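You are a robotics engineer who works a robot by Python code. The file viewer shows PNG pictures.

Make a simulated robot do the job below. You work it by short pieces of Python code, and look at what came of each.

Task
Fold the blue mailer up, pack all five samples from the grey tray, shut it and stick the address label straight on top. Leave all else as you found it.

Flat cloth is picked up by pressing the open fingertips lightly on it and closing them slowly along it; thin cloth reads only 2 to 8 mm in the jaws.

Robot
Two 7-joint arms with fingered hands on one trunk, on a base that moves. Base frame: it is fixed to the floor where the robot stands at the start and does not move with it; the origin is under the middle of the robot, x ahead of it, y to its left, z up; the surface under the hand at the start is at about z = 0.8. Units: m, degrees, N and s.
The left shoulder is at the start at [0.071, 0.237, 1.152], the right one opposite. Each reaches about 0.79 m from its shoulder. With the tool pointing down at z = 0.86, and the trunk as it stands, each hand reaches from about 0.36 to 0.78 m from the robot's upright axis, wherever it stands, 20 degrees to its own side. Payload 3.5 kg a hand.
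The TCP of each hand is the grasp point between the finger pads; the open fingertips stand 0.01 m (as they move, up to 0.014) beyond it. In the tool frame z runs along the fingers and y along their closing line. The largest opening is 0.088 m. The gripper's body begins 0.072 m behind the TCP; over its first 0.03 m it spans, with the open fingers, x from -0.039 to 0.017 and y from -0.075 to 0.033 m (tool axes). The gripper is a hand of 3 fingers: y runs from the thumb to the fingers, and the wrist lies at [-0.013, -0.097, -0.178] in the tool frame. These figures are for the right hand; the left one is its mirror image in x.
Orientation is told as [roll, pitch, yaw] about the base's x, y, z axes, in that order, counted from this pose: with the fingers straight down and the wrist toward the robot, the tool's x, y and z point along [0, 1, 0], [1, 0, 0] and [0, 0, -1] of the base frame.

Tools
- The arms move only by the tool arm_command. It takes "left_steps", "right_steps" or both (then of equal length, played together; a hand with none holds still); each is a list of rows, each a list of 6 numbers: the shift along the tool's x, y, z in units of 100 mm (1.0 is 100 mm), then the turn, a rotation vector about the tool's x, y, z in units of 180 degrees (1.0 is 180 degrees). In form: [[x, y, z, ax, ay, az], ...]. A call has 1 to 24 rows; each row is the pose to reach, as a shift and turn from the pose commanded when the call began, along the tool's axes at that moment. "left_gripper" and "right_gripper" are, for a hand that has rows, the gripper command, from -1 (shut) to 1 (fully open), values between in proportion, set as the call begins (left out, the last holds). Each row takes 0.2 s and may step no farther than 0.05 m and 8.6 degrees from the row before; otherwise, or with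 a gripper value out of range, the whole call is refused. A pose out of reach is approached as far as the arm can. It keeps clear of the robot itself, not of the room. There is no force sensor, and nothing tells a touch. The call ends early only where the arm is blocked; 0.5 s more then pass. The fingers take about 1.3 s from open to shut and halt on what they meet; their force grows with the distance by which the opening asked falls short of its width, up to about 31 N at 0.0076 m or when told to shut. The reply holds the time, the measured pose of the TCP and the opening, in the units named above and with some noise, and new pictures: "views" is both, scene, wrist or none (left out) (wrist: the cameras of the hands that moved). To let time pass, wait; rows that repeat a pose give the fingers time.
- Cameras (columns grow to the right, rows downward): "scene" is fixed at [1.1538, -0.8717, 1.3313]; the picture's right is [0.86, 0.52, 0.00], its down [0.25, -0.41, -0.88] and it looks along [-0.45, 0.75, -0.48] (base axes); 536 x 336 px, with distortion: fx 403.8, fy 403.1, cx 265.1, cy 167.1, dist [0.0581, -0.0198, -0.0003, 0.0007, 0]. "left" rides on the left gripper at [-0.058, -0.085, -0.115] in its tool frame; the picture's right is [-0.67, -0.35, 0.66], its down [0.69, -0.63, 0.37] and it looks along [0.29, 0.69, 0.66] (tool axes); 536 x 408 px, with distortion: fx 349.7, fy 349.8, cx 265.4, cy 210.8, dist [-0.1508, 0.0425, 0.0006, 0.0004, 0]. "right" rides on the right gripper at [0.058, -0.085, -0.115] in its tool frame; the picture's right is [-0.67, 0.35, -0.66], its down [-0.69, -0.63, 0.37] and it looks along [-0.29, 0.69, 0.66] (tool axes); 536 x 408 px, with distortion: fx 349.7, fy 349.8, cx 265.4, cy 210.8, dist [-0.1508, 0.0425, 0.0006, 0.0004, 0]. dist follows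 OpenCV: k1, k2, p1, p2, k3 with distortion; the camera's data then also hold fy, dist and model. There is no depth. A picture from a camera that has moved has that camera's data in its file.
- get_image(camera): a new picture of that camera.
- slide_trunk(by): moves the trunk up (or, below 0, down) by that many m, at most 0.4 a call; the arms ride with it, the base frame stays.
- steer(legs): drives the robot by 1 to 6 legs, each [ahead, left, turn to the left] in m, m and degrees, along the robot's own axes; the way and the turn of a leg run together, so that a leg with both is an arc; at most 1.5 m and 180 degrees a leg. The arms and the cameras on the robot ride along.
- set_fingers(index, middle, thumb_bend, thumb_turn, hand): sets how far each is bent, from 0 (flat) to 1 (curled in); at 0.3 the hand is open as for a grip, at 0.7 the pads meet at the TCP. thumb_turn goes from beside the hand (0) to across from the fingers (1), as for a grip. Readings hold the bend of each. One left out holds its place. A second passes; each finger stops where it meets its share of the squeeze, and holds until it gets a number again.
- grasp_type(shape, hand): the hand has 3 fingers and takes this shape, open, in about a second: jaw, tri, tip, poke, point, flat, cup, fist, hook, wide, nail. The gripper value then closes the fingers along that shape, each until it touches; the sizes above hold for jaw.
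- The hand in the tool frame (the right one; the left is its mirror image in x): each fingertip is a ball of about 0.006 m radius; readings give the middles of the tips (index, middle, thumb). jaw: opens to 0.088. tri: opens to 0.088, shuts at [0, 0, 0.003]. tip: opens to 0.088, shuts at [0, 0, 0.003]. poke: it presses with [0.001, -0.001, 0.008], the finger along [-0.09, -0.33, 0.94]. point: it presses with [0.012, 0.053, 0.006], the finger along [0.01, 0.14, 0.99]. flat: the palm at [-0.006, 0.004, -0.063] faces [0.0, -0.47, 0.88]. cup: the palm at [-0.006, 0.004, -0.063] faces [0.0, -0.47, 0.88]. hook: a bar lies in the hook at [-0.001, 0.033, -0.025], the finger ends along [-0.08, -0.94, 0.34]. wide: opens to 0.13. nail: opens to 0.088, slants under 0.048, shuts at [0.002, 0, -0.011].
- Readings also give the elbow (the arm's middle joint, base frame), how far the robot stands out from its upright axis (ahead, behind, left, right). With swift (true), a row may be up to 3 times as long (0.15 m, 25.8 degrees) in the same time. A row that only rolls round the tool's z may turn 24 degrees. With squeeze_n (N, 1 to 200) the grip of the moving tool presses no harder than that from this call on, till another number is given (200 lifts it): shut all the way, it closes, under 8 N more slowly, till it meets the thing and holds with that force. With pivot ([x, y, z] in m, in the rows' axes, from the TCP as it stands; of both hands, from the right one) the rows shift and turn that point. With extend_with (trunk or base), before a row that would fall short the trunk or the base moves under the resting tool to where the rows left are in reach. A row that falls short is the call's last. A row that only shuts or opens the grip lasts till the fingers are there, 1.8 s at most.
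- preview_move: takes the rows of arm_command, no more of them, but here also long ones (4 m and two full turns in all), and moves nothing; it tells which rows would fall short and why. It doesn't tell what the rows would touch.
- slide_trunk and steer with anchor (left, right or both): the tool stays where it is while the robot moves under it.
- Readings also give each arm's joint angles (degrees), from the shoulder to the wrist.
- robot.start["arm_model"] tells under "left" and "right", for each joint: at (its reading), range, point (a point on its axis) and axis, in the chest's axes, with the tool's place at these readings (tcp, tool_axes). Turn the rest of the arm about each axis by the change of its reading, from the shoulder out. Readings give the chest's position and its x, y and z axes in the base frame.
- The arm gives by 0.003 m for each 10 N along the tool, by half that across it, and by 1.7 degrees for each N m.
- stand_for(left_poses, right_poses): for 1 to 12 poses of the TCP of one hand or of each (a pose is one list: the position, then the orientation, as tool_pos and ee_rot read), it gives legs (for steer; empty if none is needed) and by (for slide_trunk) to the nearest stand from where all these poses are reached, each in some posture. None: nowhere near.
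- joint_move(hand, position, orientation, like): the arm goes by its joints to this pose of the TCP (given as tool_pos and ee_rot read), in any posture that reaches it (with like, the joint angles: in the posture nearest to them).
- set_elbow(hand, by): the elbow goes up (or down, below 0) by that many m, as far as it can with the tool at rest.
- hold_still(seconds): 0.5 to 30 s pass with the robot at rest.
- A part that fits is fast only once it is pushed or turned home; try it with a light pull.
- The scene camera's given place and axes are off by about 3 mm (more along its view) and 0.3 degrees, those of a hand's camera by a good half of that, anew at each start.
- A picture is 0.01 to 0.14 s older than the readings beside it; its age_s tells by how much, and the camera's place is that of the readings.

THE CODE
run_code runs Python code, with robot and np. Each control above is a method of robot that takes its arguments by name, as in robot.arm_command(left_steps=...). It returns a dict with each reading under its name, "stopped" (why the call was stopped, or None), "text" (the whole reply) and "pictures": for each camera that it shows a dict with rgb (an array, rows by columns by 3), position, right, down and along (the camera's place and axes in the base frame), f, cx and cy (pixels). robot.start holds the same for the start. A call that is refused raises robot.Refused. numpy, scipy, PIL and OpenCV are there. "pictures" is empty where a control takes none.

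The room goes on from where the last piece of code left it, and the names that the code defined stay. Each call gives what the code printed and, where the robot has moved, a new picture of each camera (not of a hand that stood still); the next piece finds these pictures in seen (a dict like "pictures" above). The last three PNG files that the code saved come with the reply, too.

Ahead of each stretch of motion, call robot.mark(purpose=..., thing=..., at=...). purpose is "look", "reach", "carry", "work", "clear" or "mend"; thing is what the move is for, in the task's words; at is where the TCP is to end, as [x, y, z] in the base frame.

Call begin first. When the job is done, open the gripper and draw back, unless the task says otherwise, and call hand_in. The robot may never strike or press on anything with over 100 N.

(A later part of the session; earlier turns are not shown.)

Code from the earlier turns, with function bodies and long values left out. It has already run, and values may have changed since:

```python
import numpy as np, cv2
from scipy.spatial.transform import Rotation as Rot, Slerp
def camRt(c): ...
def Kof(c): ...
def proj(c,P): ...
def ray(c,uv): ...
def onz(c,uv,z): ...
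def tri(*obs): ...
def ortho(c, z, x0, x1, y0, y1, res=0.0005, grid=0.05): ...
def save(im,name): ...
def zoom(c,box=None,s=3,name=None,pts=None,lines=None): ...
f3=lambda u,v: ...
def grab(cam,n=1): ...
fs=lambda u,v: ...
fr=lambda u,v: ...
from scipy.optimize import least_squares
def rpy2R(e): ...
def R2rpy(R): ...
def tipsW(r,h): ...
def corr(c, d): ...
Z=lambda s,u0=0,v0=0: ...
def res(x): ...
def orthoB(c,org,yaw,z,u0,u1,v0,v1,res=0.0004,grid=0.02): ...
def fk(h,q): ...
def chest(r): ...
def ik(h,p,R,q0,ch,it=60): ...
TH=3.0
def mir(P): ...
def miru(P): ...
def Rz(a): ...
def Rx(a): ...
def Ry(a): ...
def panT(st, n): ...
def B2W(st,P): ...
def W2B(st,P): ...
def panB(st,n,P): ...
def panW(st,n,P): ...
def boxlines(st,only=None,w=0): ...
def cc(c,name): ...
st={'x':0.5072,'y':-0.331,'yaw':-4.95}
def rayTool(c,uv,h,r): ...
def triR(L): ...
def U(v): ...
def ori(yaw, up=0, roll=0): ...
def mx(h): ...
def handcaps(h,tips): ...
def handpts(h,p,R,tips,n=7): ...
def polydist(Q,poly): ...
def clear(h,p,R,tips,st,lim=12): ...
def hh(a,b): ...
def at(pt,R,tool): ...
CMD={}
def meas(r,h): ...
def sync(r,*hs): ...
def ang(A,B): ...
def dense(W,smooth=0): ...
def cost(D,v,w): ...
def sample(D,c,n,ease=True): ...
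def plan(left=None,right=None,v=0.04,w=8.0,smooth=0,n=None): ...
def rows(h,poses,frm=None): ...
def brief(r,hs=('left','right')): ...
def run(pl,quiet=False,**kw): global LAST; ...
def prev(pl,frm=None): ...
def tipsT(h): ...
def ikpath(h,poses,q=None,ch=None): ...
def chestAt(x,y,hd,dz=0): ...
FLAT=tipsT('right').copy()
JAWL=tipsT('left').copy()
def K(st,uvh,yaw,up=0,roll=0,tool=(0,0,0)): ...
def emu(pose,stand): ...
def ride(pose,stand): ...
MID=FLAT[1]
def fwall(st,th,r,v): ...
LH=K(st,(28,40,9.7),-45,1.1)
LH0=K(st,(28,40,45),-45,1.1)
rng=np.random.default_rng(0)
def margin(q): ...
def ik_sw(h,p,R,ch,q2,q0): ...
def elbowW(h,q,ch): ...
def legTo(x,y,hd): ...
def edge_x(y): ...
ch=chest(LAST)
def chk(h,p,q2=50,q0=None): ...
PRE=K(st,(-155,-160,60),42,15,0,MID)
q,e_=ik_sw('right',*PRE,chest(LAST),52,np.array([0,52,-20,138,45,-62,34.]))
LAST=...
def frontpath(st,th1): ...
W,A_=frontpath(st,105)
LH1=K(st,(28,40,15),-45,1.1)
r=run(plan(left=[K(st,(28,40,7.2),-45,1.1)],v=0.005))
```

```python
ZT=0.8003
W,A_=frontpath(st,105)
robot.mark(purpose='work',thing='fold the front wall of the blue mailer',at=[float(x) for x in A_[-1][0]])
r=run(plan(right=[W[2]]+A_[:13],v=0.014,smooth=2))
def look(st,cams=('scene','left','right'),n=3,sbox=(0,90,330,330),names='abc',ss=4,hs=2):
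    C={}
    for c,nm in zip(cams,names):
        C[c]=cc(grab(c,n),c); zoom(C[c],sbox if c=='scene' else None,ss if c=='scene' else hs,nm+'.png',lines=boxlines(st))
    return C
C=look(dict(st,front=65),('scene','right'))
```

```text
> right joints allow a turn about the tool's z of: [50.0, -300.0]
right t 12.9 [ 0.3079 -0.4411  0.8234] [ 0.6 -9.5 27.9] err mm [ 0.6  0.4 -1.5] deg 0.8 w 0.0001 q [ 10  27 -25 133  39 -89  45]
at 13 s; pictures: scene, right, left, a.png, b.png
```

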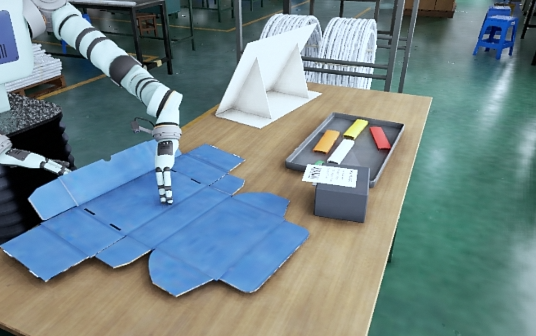

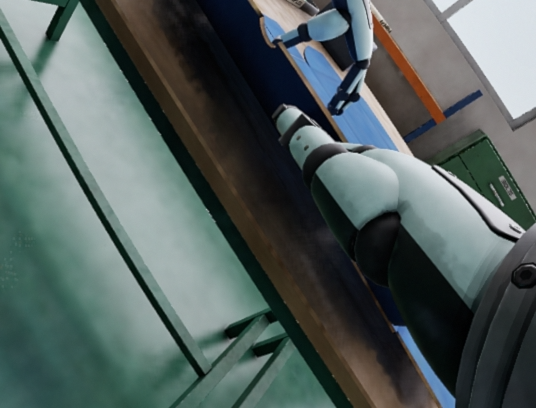

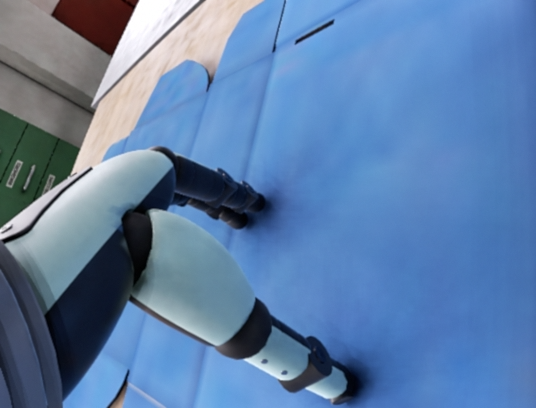

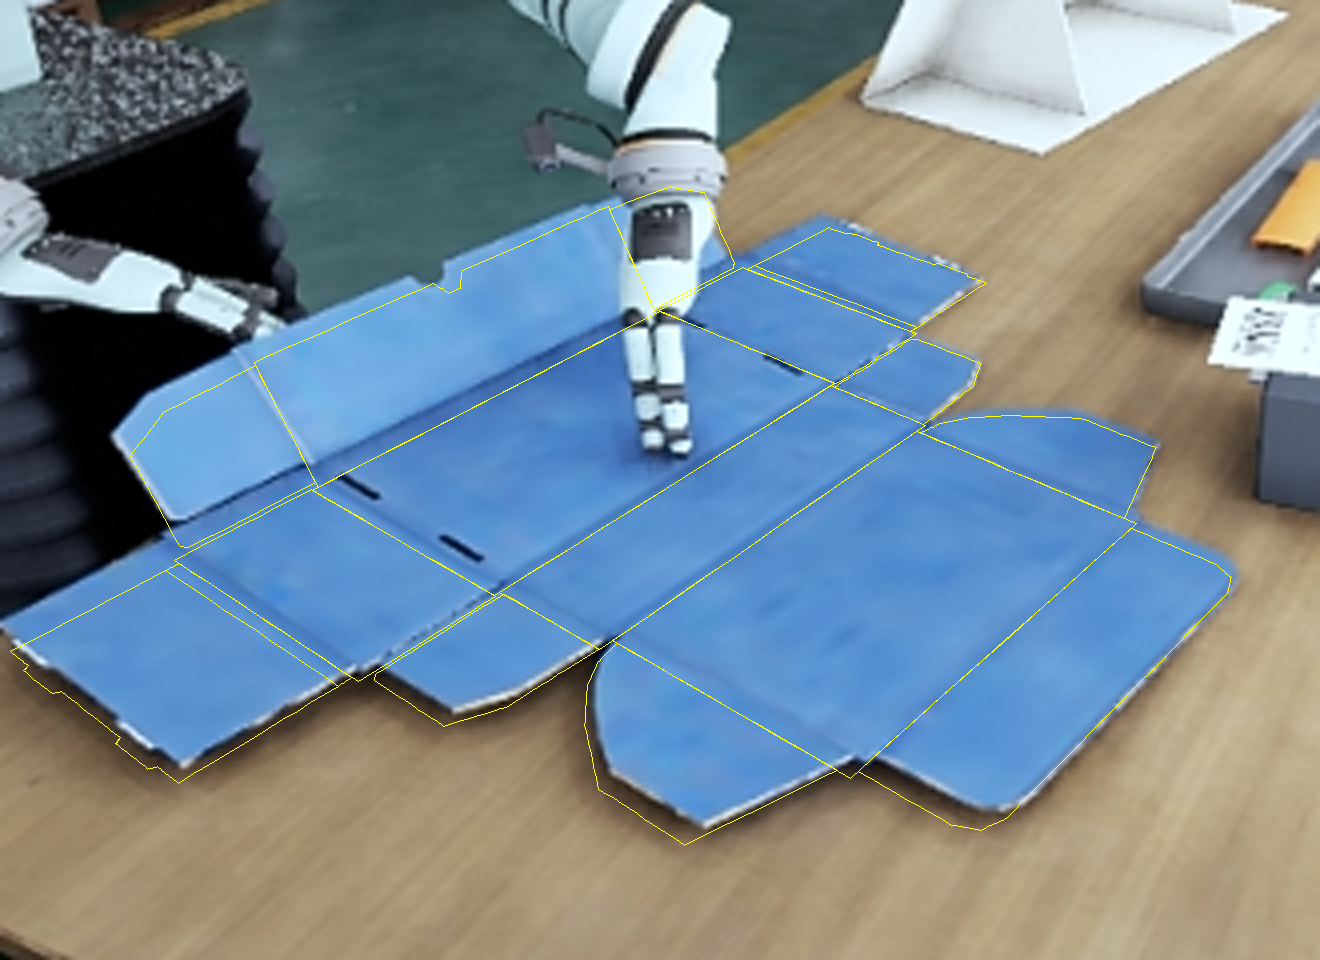

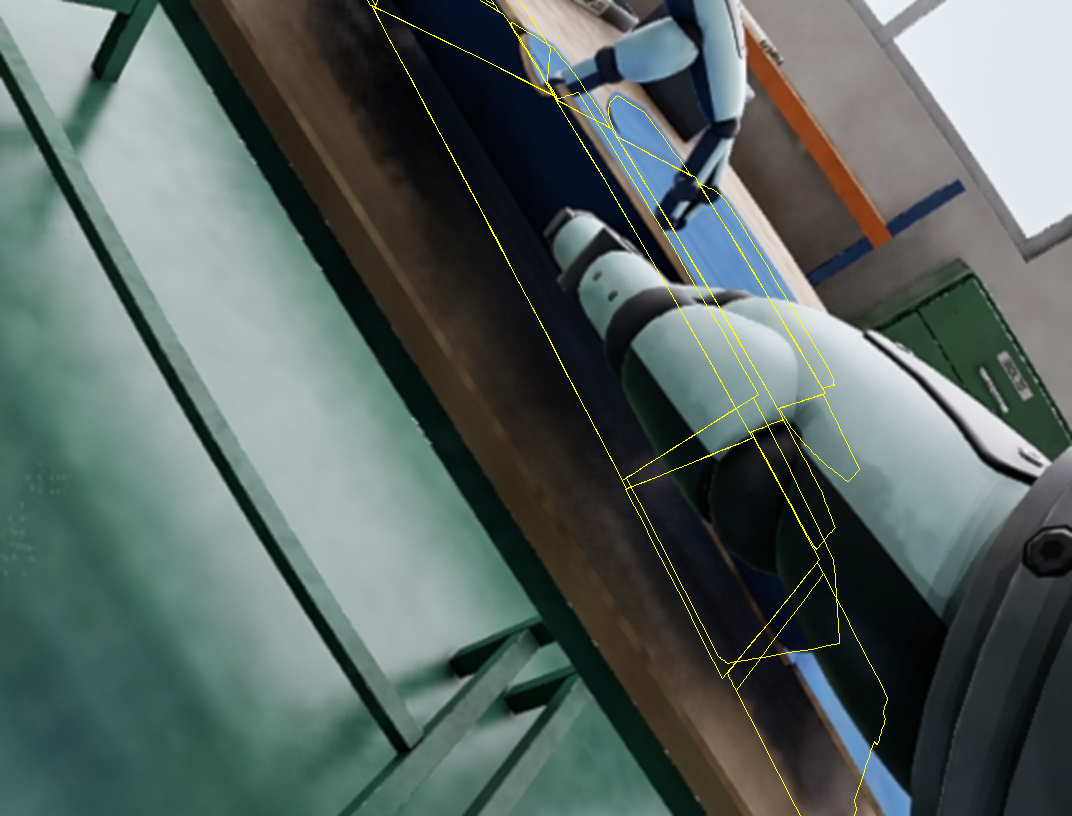

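```python
r=LAST; brief(r); print(r['left_fingertips'],r['left_bend'],tipsW(r,'left')); print(r['right_fingertips'],r['right_bend'],tipsW(r,'right'))
src4=r'''
def BR(st): return Rz(st['yaw'])@Ry(st.get('pitch',0))@Rx(st.get('roll',0))
def B2W(st,P): return (np.asarray(P,float)/1000)@BR(st).T+np.array([st['x'],st['y'],ZT+TH/2000+st.get('z',0)])
def W2B(st,P): return (np.asarray(P,float)-np.array([st['x'],st['y'],ZT+TH/2000+st.get('z',0)]))@BR(st)*1000
def fitpts(st,keys,ob,prior=None):
    # ob: (camera, panel, flat point, pixel)
    sc=lambda k:0.001 if k in('x','y','z') else 1.
    def mk(x): return dict(st,**{k:st.get(k,0)+x[i]*sc(k) for i,k in enumerate(keys)})
    def f(x):
        s=mk(x); return np.r_[np.concatenate([proj(c,panW(s,n,p))-uv for c,n,p,uv in ob]),x*0.01]
    s=least_squares(f,np.zeros(len(keys)),loss='soft_l1'); o=mk(s.x)
    print({k:round(float(o[k]),4 if sc(k)<1 else 1) for k in keys},'rms px',round(float(np.sqrt(np.mean(s.fun[:2*len(ob)]**2))),2)); return o
'''
open('util4.py','w').write(src4); exec(src4)
z4=Z(4,0,90); c=C['scene']
ob=[(c,'base',(-41,-119,1.5),z4(358,487)),(c,'base',(41,-119,1.5),z4(461,548)),(c,'base',(41,119,1.5),z4(783,365)),(c,'inR',(74,-284,1.5),z4(184,762)),(c,'inL',(74,284,1.5),z4(985,279)),(c,'inL',(-74,284,1.5),z4(822,216)),
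(c,'front',(-156,-122,0),z4(233,349)),(c,'front',(-156,-10,0),z4(412,277)),(c,'front',(-156,10,0),z4(444,263)),(c,'front',(-82,-122,1.5),z4(305,463)),(c,'eFR',(-138,-197,0),z4(111,434)),(c,'eBR',(138,-197,1.5),z4(453,709)),(c,'dustR',(280,-182,1.5),z4(705,822)),(c,'dustL',(280,182,1.5),z4(1160,442)),(c,'eBL',(138,197,1.5),z4(980,360)),(c,'lid',(311,-114,1.5),z4(861,760))]
s_=fitpts(dict(st,front=60),['x','y','z','yaw','pitch','roll','front','back','outR','outL','eFR'],ob)
zoom(c,(0,90,330,330),4,'a.png',lines=boxlines(s_,w=1.5))
```

```text
> right joints allow a turn about the tool's z of: [50.0, -300.0]
left t 12.9 [ 0.5386 -0.2937  0.8177] [  0.1  -0.7 -49.8] err mm [ 0.1 -0.1  9. ] deg 0.4 w 0.0831 q [ 65  14 -34  50  75 -68  -6]
right t 12.9 [ 0.3079 -0.4411  0.8234] [ 0.6 -9.5 27.9] err mm [ 0.6  0.4 -1.5] deg 0.8 w 0.0001 q [ 10  27 -25 133  39 -89  45]
[[-0.0044, 0.0485, 0.002], [0.0089, 0.0509, 0.0033], [0.0003, -0.0508, 0.0003]] [0.3, 0.29, 0.33, 0.97] [[ 0.5666 -0.3336  0.8163]
 [ 0.5783 -0.3269  0.815 ]
 [ 0.506  -0.2547  0.8168]]
[[0.0091, 0.0773, -0.0174], [-0.0085, 0.0858, -0.012], [0.034, 0.047, -0.0386]] [0.02, 0.03, 0.32, 0.0] [[ 0.3686 -0.3989  0.8534]
 [ 0.385  -0.41    0.8493]
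 [ 0.3275 -0.3927  0.8696]]
{'x': 0.5109, 'y': -0.3331, 'z': 0.0096, 'yaw': -3.7, 'pitch': 3.2, 'roll': -1.9, 'front': 44.6, 'back': 3.3, 'outR': 0.5, 'outL': 1.6, 'eFR': 0.9} rms px 0.49
at 13 s; pictures: a.png
```

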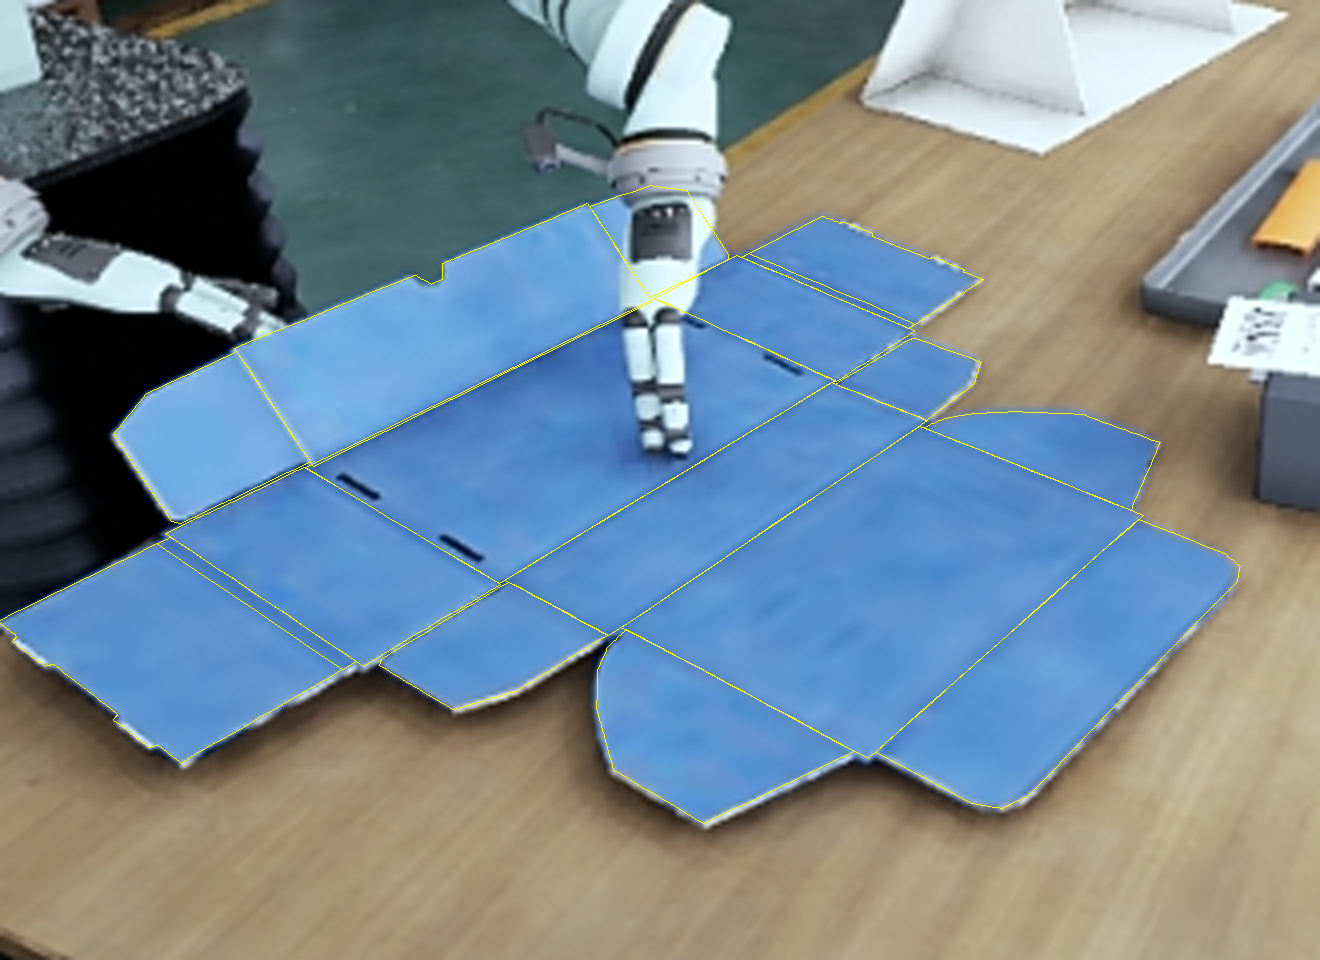

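```python
r=robot.get_image(camera='scene'); print(r['text'])
rr=robot.preview_move(left_steps=[[0,0,0,0,0,0]]); print(rr['text'])
print(CMD['left'][0]+JAWL@CMD['left'][1].T)
```

```text
taken
every row is in reach
left fingertips at the last pose, as now bent (base frame): [[0.564, -0.334, 0.81], [0.576, -0.326, 0.809], [0.504, -0.254, 0.809]]
[[ 0.5664 -0.3335  0.8076]
 [ 0.5779 -0.3259  0.8066]
 [ 0.506  -0.2551  0.8065]]
at 13 s; pictures: scene
```

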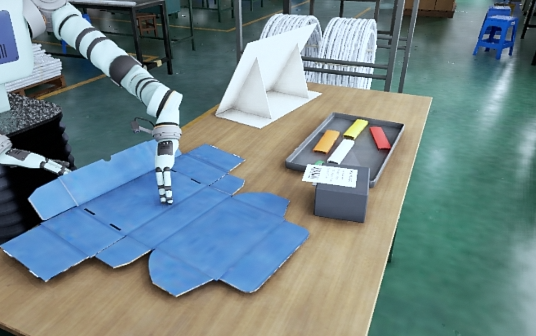

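```python
import re, ast
def ptips(h,row):
    t=robot.preview_move(**{h+'_steps':[[float(x) for x in row]]})['text']
    return np.array(ast.literal_eval(re.search(r'\(base frame\): (\[\[.*\]\])',t).group(1)))
def aim(h,n=6):
    T=tipsT(h); A=[];Bq=[]
    for i in range(n):
        d=rng.uniform(-0.02,0.02,3); A.append(T+d); Bq.append(ptips(h,[*(d*10),0,0,0]))
    A=np.vstack(A);Bq=np.vstack(Bq); a,b=A.mean(0),Bq.mean(0)
    R=Rot.align_vectors(Bq-b,A-a)[0].as_matrix(); return b-R@a,R
for h in('left','right'):
    p,R=aim(h,10); print(h,'aim',p,R2rpy(R),'CMD',CMD[h][0],R2rpy(CMD[h][1]),'meas',meas(LAST,h)[0],LAST[h+'_ee_rot'])
print(LAST['text'])
```

```text
left aim [ 0.5364 -0.2935  0.8106] [  0.0097  -1.4807 -49.837 ] CMD [ 0.5385 -0.2936  0.8087] [  0.    -1.1  -49.95] meas [ 0.5386 -0.2937  0.8177] [0.1, -0.7, -49.8]
right aim [ 0.3085 -0.4404  0.8251] [ 0.4859 -9.741  27.4982] CMD [ 0.3073 -0.4415  0.8249] [  0.   -10.    28.05] meas [ 0.3079 -0.4411  0.8234] [0.6, -9.5, 27.9]
time: 12.9
left_tool_pos: [0.5386, -0.2937, 0.8177]
left_ee_rot: [0.1, -0.7, -49.8]
left_grip_width: 0.0831
left_shape: jaw
left_bend: [0.3, 0.29, 0.33, 0.97]
left_fingertips: [[-0.0044, 0.0485, 0.002], [0.0089, 0.0509, 0.0033], [0.0003, -0.0508, 0.0003]]
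left_joint angles: [65.1, 14.0, -34.4, 50.3, 75.0, -67.5, -5.9]
left_elbow: [0.2223, -0.0877, 1.0013]
right_tool_pos: [0.3079, -0.4411, 0.8234]
right_ee_rot: [0.6, -9.5, 27.9]
right_grip_width: 0.0001
right_shape: flat
right_bend: [0.02, 0.03, 0.32, 0.0]
right_fingertips: [[0.0091, 0.0773, -0.0174], [-0.0085, 0.0858, -0.012], [0.034, 0.047, -0.0386]]
right_joint angles: [9.5, 26.7, -25.2, 133.2, 39.3, -88.8, 44.6]
right_elbow: [0.0166, -0.6997, 0.8696]
right joints allow a turn about the tool's z of: [50.0, -300.0]
trunk travel left (down, up): [-0.225, 0.23]
robot x, y, heading: [-0.0976, -0.3427, 3.6]
stands out: [0.689, 0.231, 0.313, 0.435]
chest position: [-0.0826, -0.344, 1.1478]
chest axes: [[0.988, 0.0618, -0.1415], [-0.0623, 0.9981, 0.001], [0.1413, 0.0078, 0.9899]]
at 13 s; pictures: scene
```

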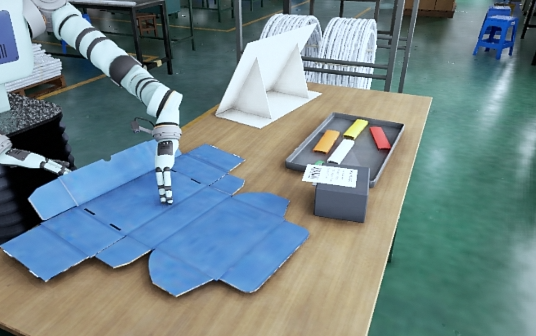

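```python
def aim(h,n=8):
    T=tipsT(h); A=[];Bq=[]
    for i in range(n):
        d=rng.uniform(-0.04,0.04,3); A.append(T+d); Bq.append(ptips(h,[*(d*10),0,0,0]))
    A=np.vstack(A);Bq=np.vstack(Bq); a,b=A.mean(0),Bq.mean(0)
    R=Rot.align_vectors(Bq-b,A-a)[0].as_matrix(); e=np.abs((A-a)@R.T-(Bq-b)).max()
    if e>0.0015: print('aim fit poor',h,e)
    return b-R@a,R
def resync(*hs):
    for h in hs or('left','right'):
        p,R=aim(h); print(h,'aim shift mm',np.round((p-CMD[h][0])*1000,1),round(ang(R,CMD[h][1]),2)); CMD[h]=(p,R)
resync()
Rp,tp=panT(s_,'front'); print('ball on wall',(W2B(s_,tipsW(LAST,'right'))-tp)@Rp)
st.update(x=0.5095,y=-0.3325,yaw=-3.9); MID=tipsT('right')[1].copy(); FLAT=tipsT('right').copy()
A_=[K(st,fwall(st,th,np.interp(th,[60,80],[61,65]),-88),33,10,0,MID) for th in np.arange(65,108.1,4.3)]
LP=(CMD['left'][0]-[0,0,0.005],CMD['left'][1])
pl=plan(right=A_,v=0.009,smooth=2); n=len(pl['right'])
pl['left']=[(CMD['left'][0]+(LP[0]-CMD['left'][0])*min(1,(i+1)/3),LP[1]) for i in range(n)]
robot.mark(purpose='work',thing='fold the front wall of the blue mailer',at=[float(x) for x in A_[-1][0]])
r=run(pl); print(r['left_fingertips'],r['right_fingertips'],r['chest position'])
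C=look(dict(st,front=108),('scene','left'))
```

```text
left aim shift mm [-2.1  0.1  1.9] 0.29
right aim shift mm [1.7 0.6 0. ] 0.22
ball on wall [[-144.6167  -75.9655  -20.2468]
 [-129.8503  -85.9177  -10.5474]
 [-184.4622  -72.9327  -40.0122]]
  > left joints allow a turn about the tool's z of: [20.0, -100.0]
  > right joints allow a turn about the tool's z of: [60.0, -280.0]
right t 15.0 [ 0.3605 -0.4475  0.8393] [  0.  -10.3  29. ] err mm [-1.   1.   0.1] deg 0.3 w 0.0001 q [ 18  28 -22 126  46 -88  42]
left t 15.0 [ 0.537  -0.2941  0.8103] [  0.   -1.6 -49.8] err mm [ 0.6 -0.7  4.7] deg 0.3 w 0.0791 q [ 64  14 -34  51  75 -66  -7]
[[-0.0044, 0.0485, 0.002], [0.0089, 0.0509, 0.0033], [-0.0004, -0.0492, 0.001]] [[0.0102, 0.0779, -0.0177], [-0.0092, 0.0865, -0.0141], [0.034, 0.047, -0.0386]] [-0.0818, -0.3432, 1.1479]
at 18 s; pictures: scene, right, left, a.png, b.png
```

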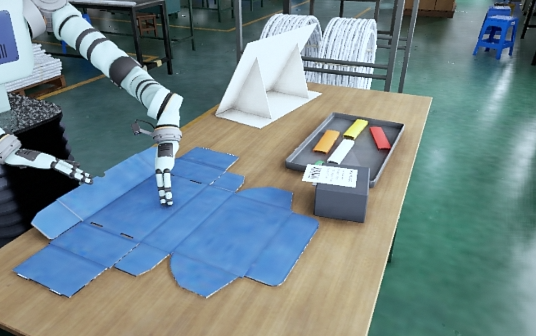

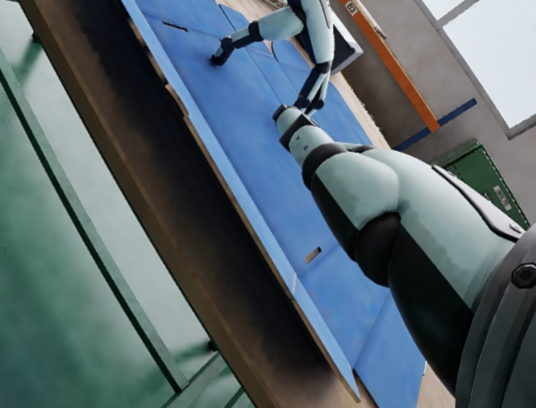

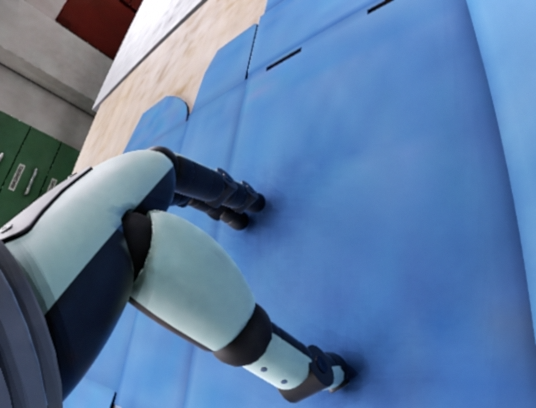

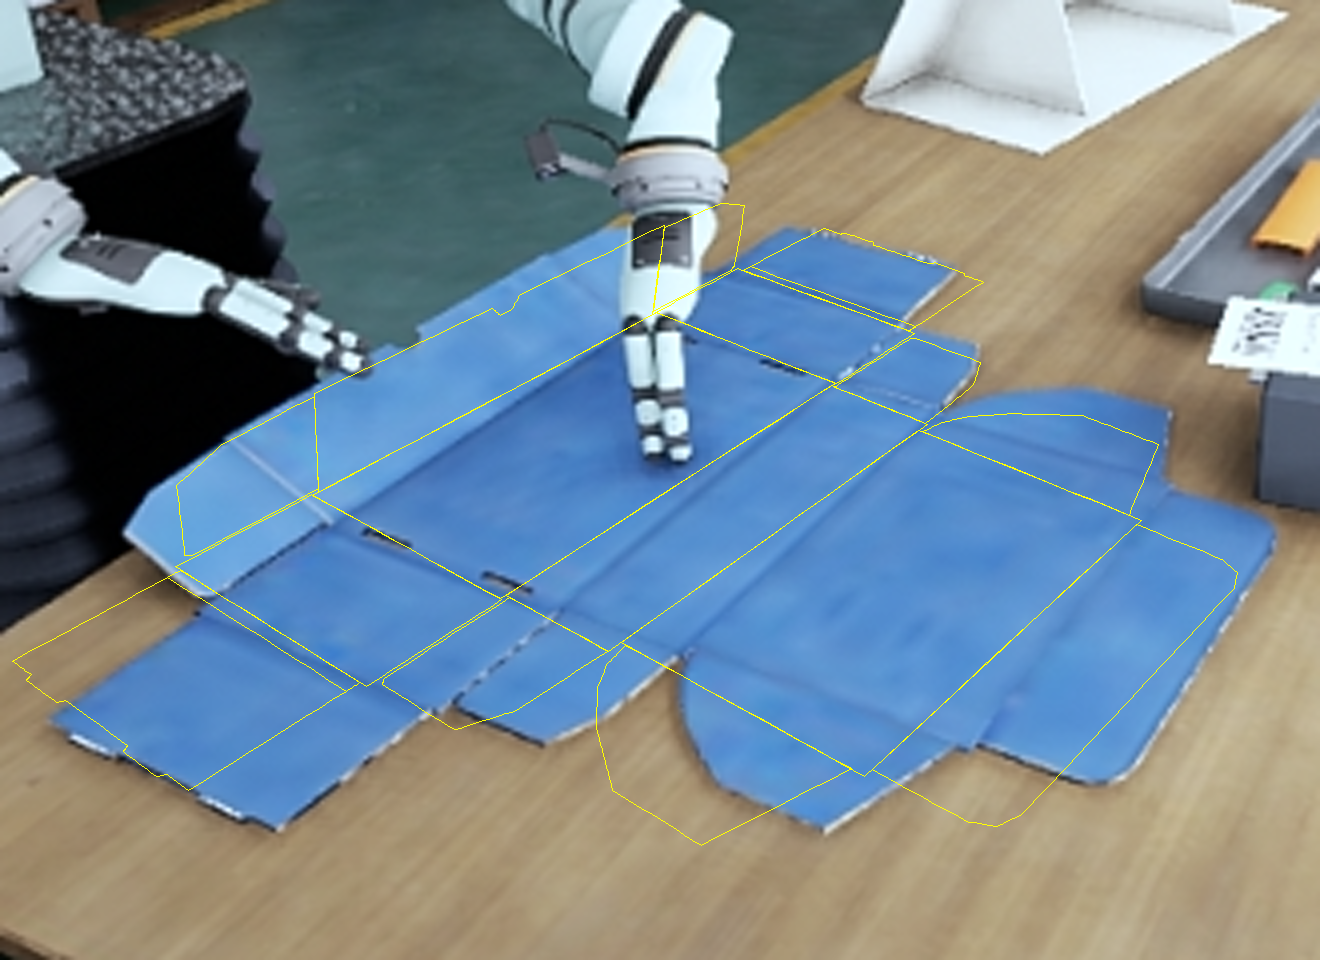

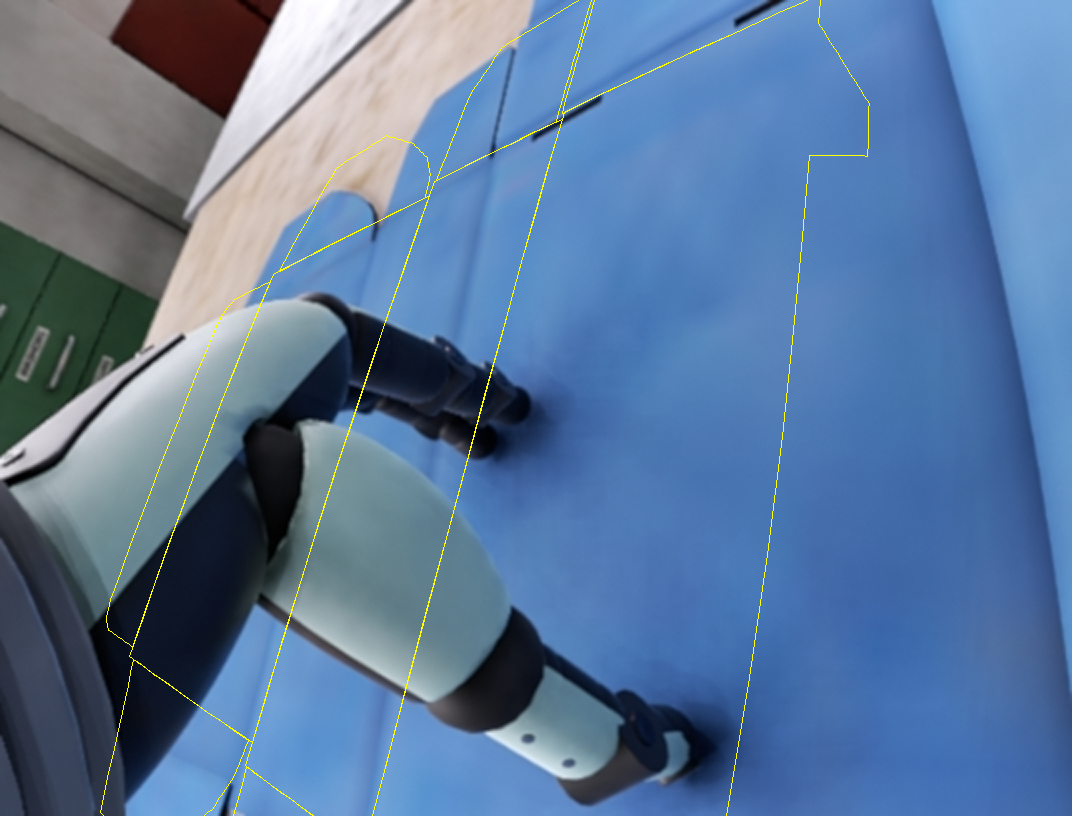

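```python
c=C['scene']
ob=[(c,'base',(-41,-119,1.5),z4(387,537)),(c,'base',(41,-119,1.5),z4(507,582)),(c,'base',(41,119,1.5),z4(785,367)),(c,'inR',(74,-284,1.5),z4(279,826)),(c,'inR',(-74,-284,1.5),z4(50,718)),(c,'inL',(74,284,1.5),z4(958,265)),(c,'inL',(-74,284,1.5),z4(790,227)),
(c,'front',(-156,-122,0),z4(230,438)),(c,'front',(-156,10,0),z4(418,326)),(c,'front',(-82,-122,1.5),z4(332,522)),(c,'eFR',(-138,-197,0),z4(124,531)),(c,'eBR',(138,-197,1.5),z4(546,740)),(c,'dustR',(280,-182,1.5),z4(825,828)),(c,'dustL',(280,182,1.5),z4(1170,410)),(c,'eBL',(138,197,1.5),z4(977,342)),(c,'lid',(311,-114,1.5),z4(975,748))]
s_=fitpts(dict(st,front=40),['x','y','z','yaw','pitch','roll','front'],ob)
st=fitpts(dict(st,front=40),['x','y','yaw','front'],ob)
zoom(c,(0,90,330,330),4,'a.png',lines=boxlines(st,w=1.5))
cr=cc(grab('right',2),'right'); zoom(cr,None,2,'b.png',lines=boxlines(st))
print(W2B(st,tipsW(LAST,'left')),W2B(st,tipsW(LAST,'right')),LAST['left_bend'])
```

```text
{'x': 0.5251, 'y': -0.3364, 'z': -0.0002, 'yaw': 3.8, 'pitch': -0.1, 'roll': 0.2, 'front': 28.9} rms px 0.48
{'x': 0.5255, 'y': -0.3368, 'yaw': 3.8, 'front': 28.7} rms px 0.5
[[ 39.5438   0.1106   7.855 ]
 [ 51.698    6.0347   6.6225]
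 [-15.1531  81.151    6.1266]] [[-109.892   -58.9607   68.8435]
 [ -93.4026  -72.6487   66.8392]
 [-150.9107  -51.9339   83.8817]] [0.3, 0.29, 0.38, 0.98]
at 20 s; pictures: a.png, b.png
```

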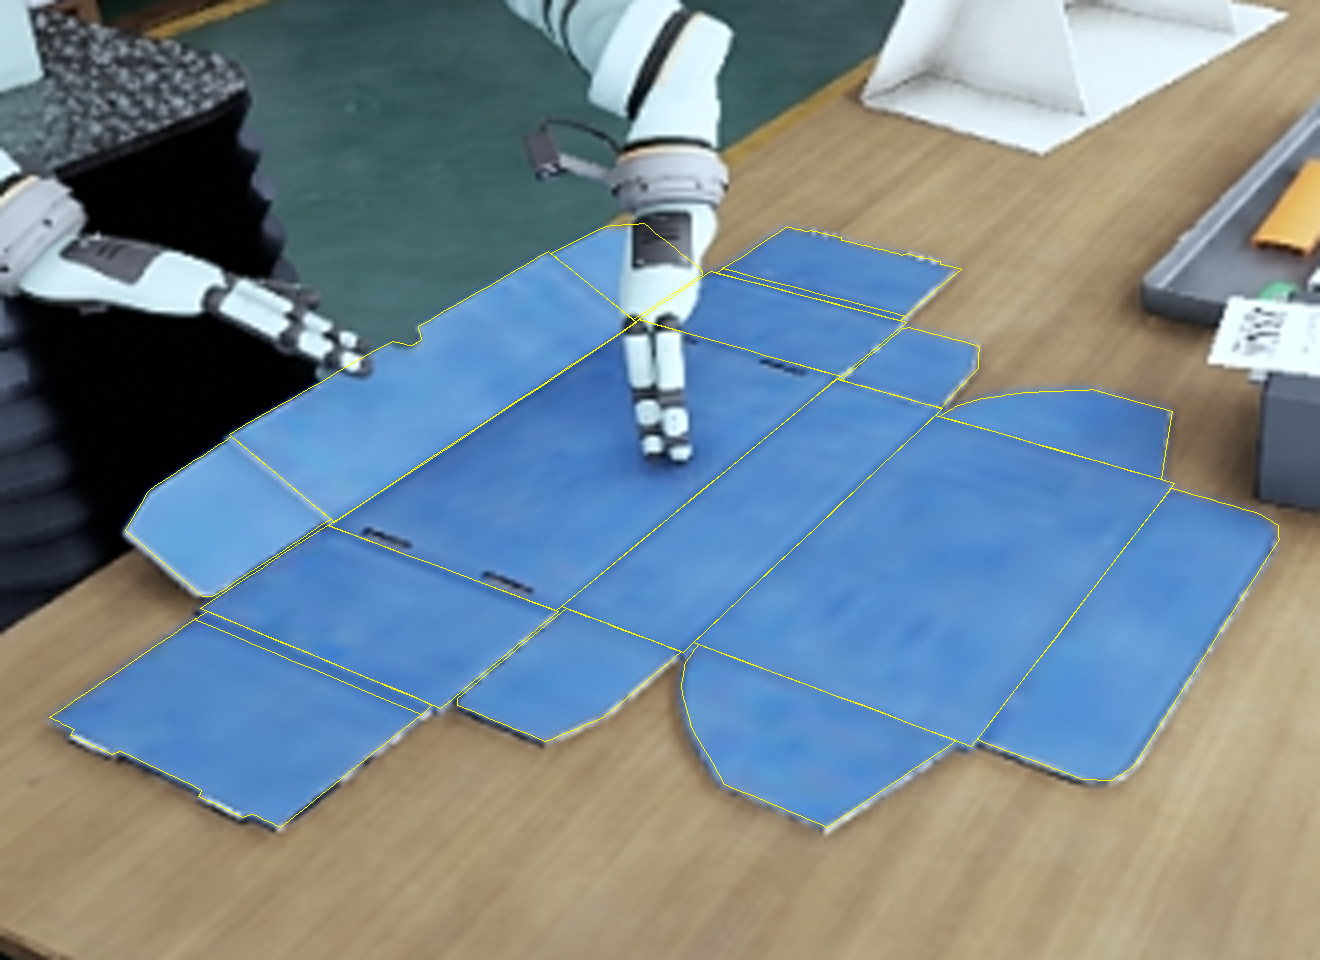

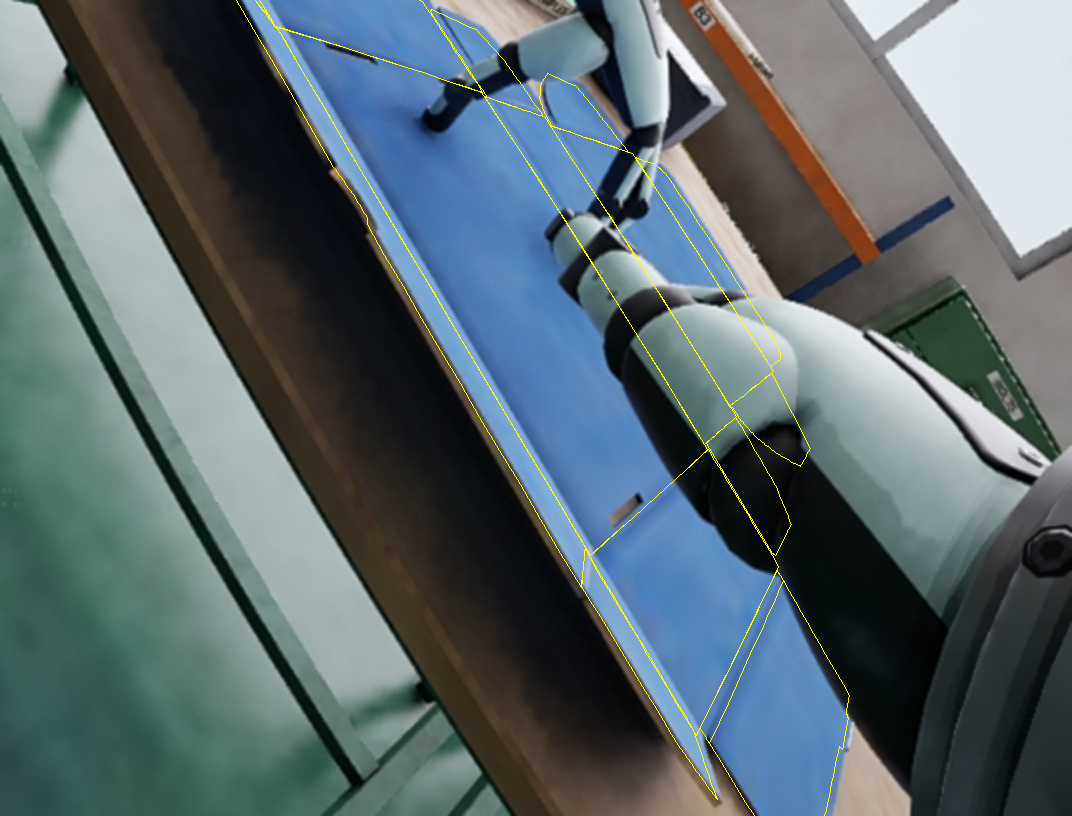

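```python
resync()
FLAT=tipsT('right').copy(); MID=FLAT[1]
def fr_pose(th,rho,v,off=7.5,hd=22,up=8): return K(st,panB({'front':th},'front',(-79-rho,v,-off)),hd,up,0,MID)
Wb=[K(st,(-140,-55,66),22,10,0,MID),K(st,(-168,-38,48),22,9,0,MID),K(st,(-166,-32,24),22,8,0,MID),fr_pose(29,69,-30,11)]
ths=np.arange(30,130.1,5); A_=[fr_pose(th,np.interp(th,[30,130],[69,53]),-30) for th in ths]
Lp=('left',*meas(LAST,'left'),tipsT('left'))
for p in dense([CMD['right']]+Wb,4)[::8]: print(clear('right',*p,FLAT,st))
for th,p in list(zip(ths,A_))[::2]: print(th,clear('right',*p,FLAT,dict(st,front=th)),clear(*Lp,dict(st,front=th),20).get('front'),hh(Lp,('right',*p,FLAT)))
print(prev(plan(right=Wb+A_,v=0.02)))
```

```text
aim fit poor left 0.002193722665611117
left aim shift mm [ 0.3 -0.8  0.4] 0.35
right aim shift mm [-0.5 -0.2  0.2] 0.46
{}
{}
{}
{}
{}
{}
{}
{}
{'front': (-1.6, 'm3')}
30.0 {'front': (-5.8, 'm3')} None (117, 'cam', 'i2')
40.0 {'front': (-4.6, 'm3')} None (108, 'cam', 'i2')
50.0 {'front': (-3.6, 'm2')} None (100, 'cam', 'i2')
60.0 {'front': (-2.3, 'm2')} None (93, 'cam', 'i2')
70.0 {'front': (-0.1, 'm2')} None (87, 'cam', 'i2')
80.0 {'front': (0.0, 'm3')} None (82, 'cam', 'i2')
90.0 {'front': (0.0, 'm3')} None (79, 'cam', 'i2')
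100.0 {'front': (0.0, 'm3')} None (77, 'cam', 't2')
110.0 {'front': (-0.0, 'm3')} None (75, 'cam', 't2')
120.0 {'front': (-0.0, 'm3')} (16.6, 't1') (74, 'cam', 't2')
130.0 {'front': (-0.0, 'm3')} (5.0, 't1') (75, 'cam', 't2')
every row is in reach
right fingertips at the last pose, as now bent (base frame): [[0.46, -0.357, 0.85], [0.477, -0.37, 0.847], [0.42, -0.349, 0.867]]
at 27 s; pictures: scene
```

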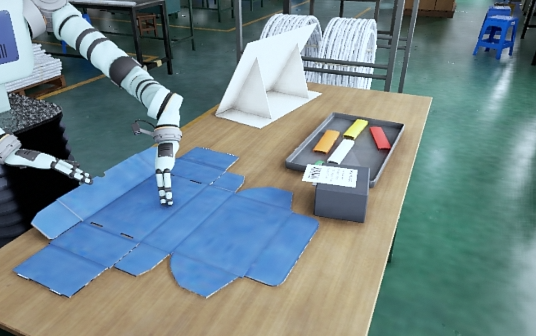

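```python
robot.mark(purpose='mend',thing='front wall of the blue mailer',at=[float(x) for x in Wb[-1][0]])
r=run(plan(right=Wb,v=0.025,smooth=4)); print(r['left_fingertips'],r['left_bend'],r['left_tool_pos'])
robot.mark(purpose='work',thing='fold the front wall of the blue mailer',at=[float(x) for x in A_[-1][0]])
r=run(plan(right=A_[:15],v=0.011)); brief(r,['left']); print(r['left_fingertips'],r['left_bend'],r['right_fingertips'])
C=look(dict(st,front=100),('scene','right'),n=2)
```

```text
> right joints allow a turn about the tool's z of: [50.0, -290.0]
right t 29.2 [ 0.3037 -0.4031  0.7991] [-0.3 -8.6 25.9] err mm [-0.1  1.5 -0.5] deg 0.7 w 0.0001 q [ 10  21 -32 128  29 -89  48]
[[-0.0044, 0.0485, 0.002], [0.0102, 0.0489, 0.0031], [-0.0011, -0.0456, 0.0014]] [0.3, 0.3, 0.38, 0.97] [0.5372, -0.2942, 0.8105]
  > right joints allow a turn about the tool's z of: [40.0, -290.0]
right t 31.7 [ 0.3707 -0.3996  0.8344] [-0.3 -8.7 25.9] err mm [-1.3  0.4  0.4] deg 0.8 w 0.0001 q [ 23  18 -26 120  39 -94  48]
  > right joints allow a turn about the tool's z of: [40.0, -290.0]
left t 31.7 [ 0.5384 -0.2942  0.8119] [  0.2  -1.3 -49.6] err mm [1.6 0.1 5.9] deg 0.2 w 0.0775 q [ 64  14 -34  50  75 -66  -7]
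[[-0.0044, 0.0485, 0.002], [0.0095, 0.0501, 0.0031], [-0.0001, -0.0446, 0.0011]] [0.3, 0.3, 0.38, 0.97] [[0.0099, 0.079, -0.0183], [-0.0097, 0.09, -0.019], [0.034, 0.047, -0.0386]]
at 34 s; pictures: scene, right, left, a.png, b.png
```

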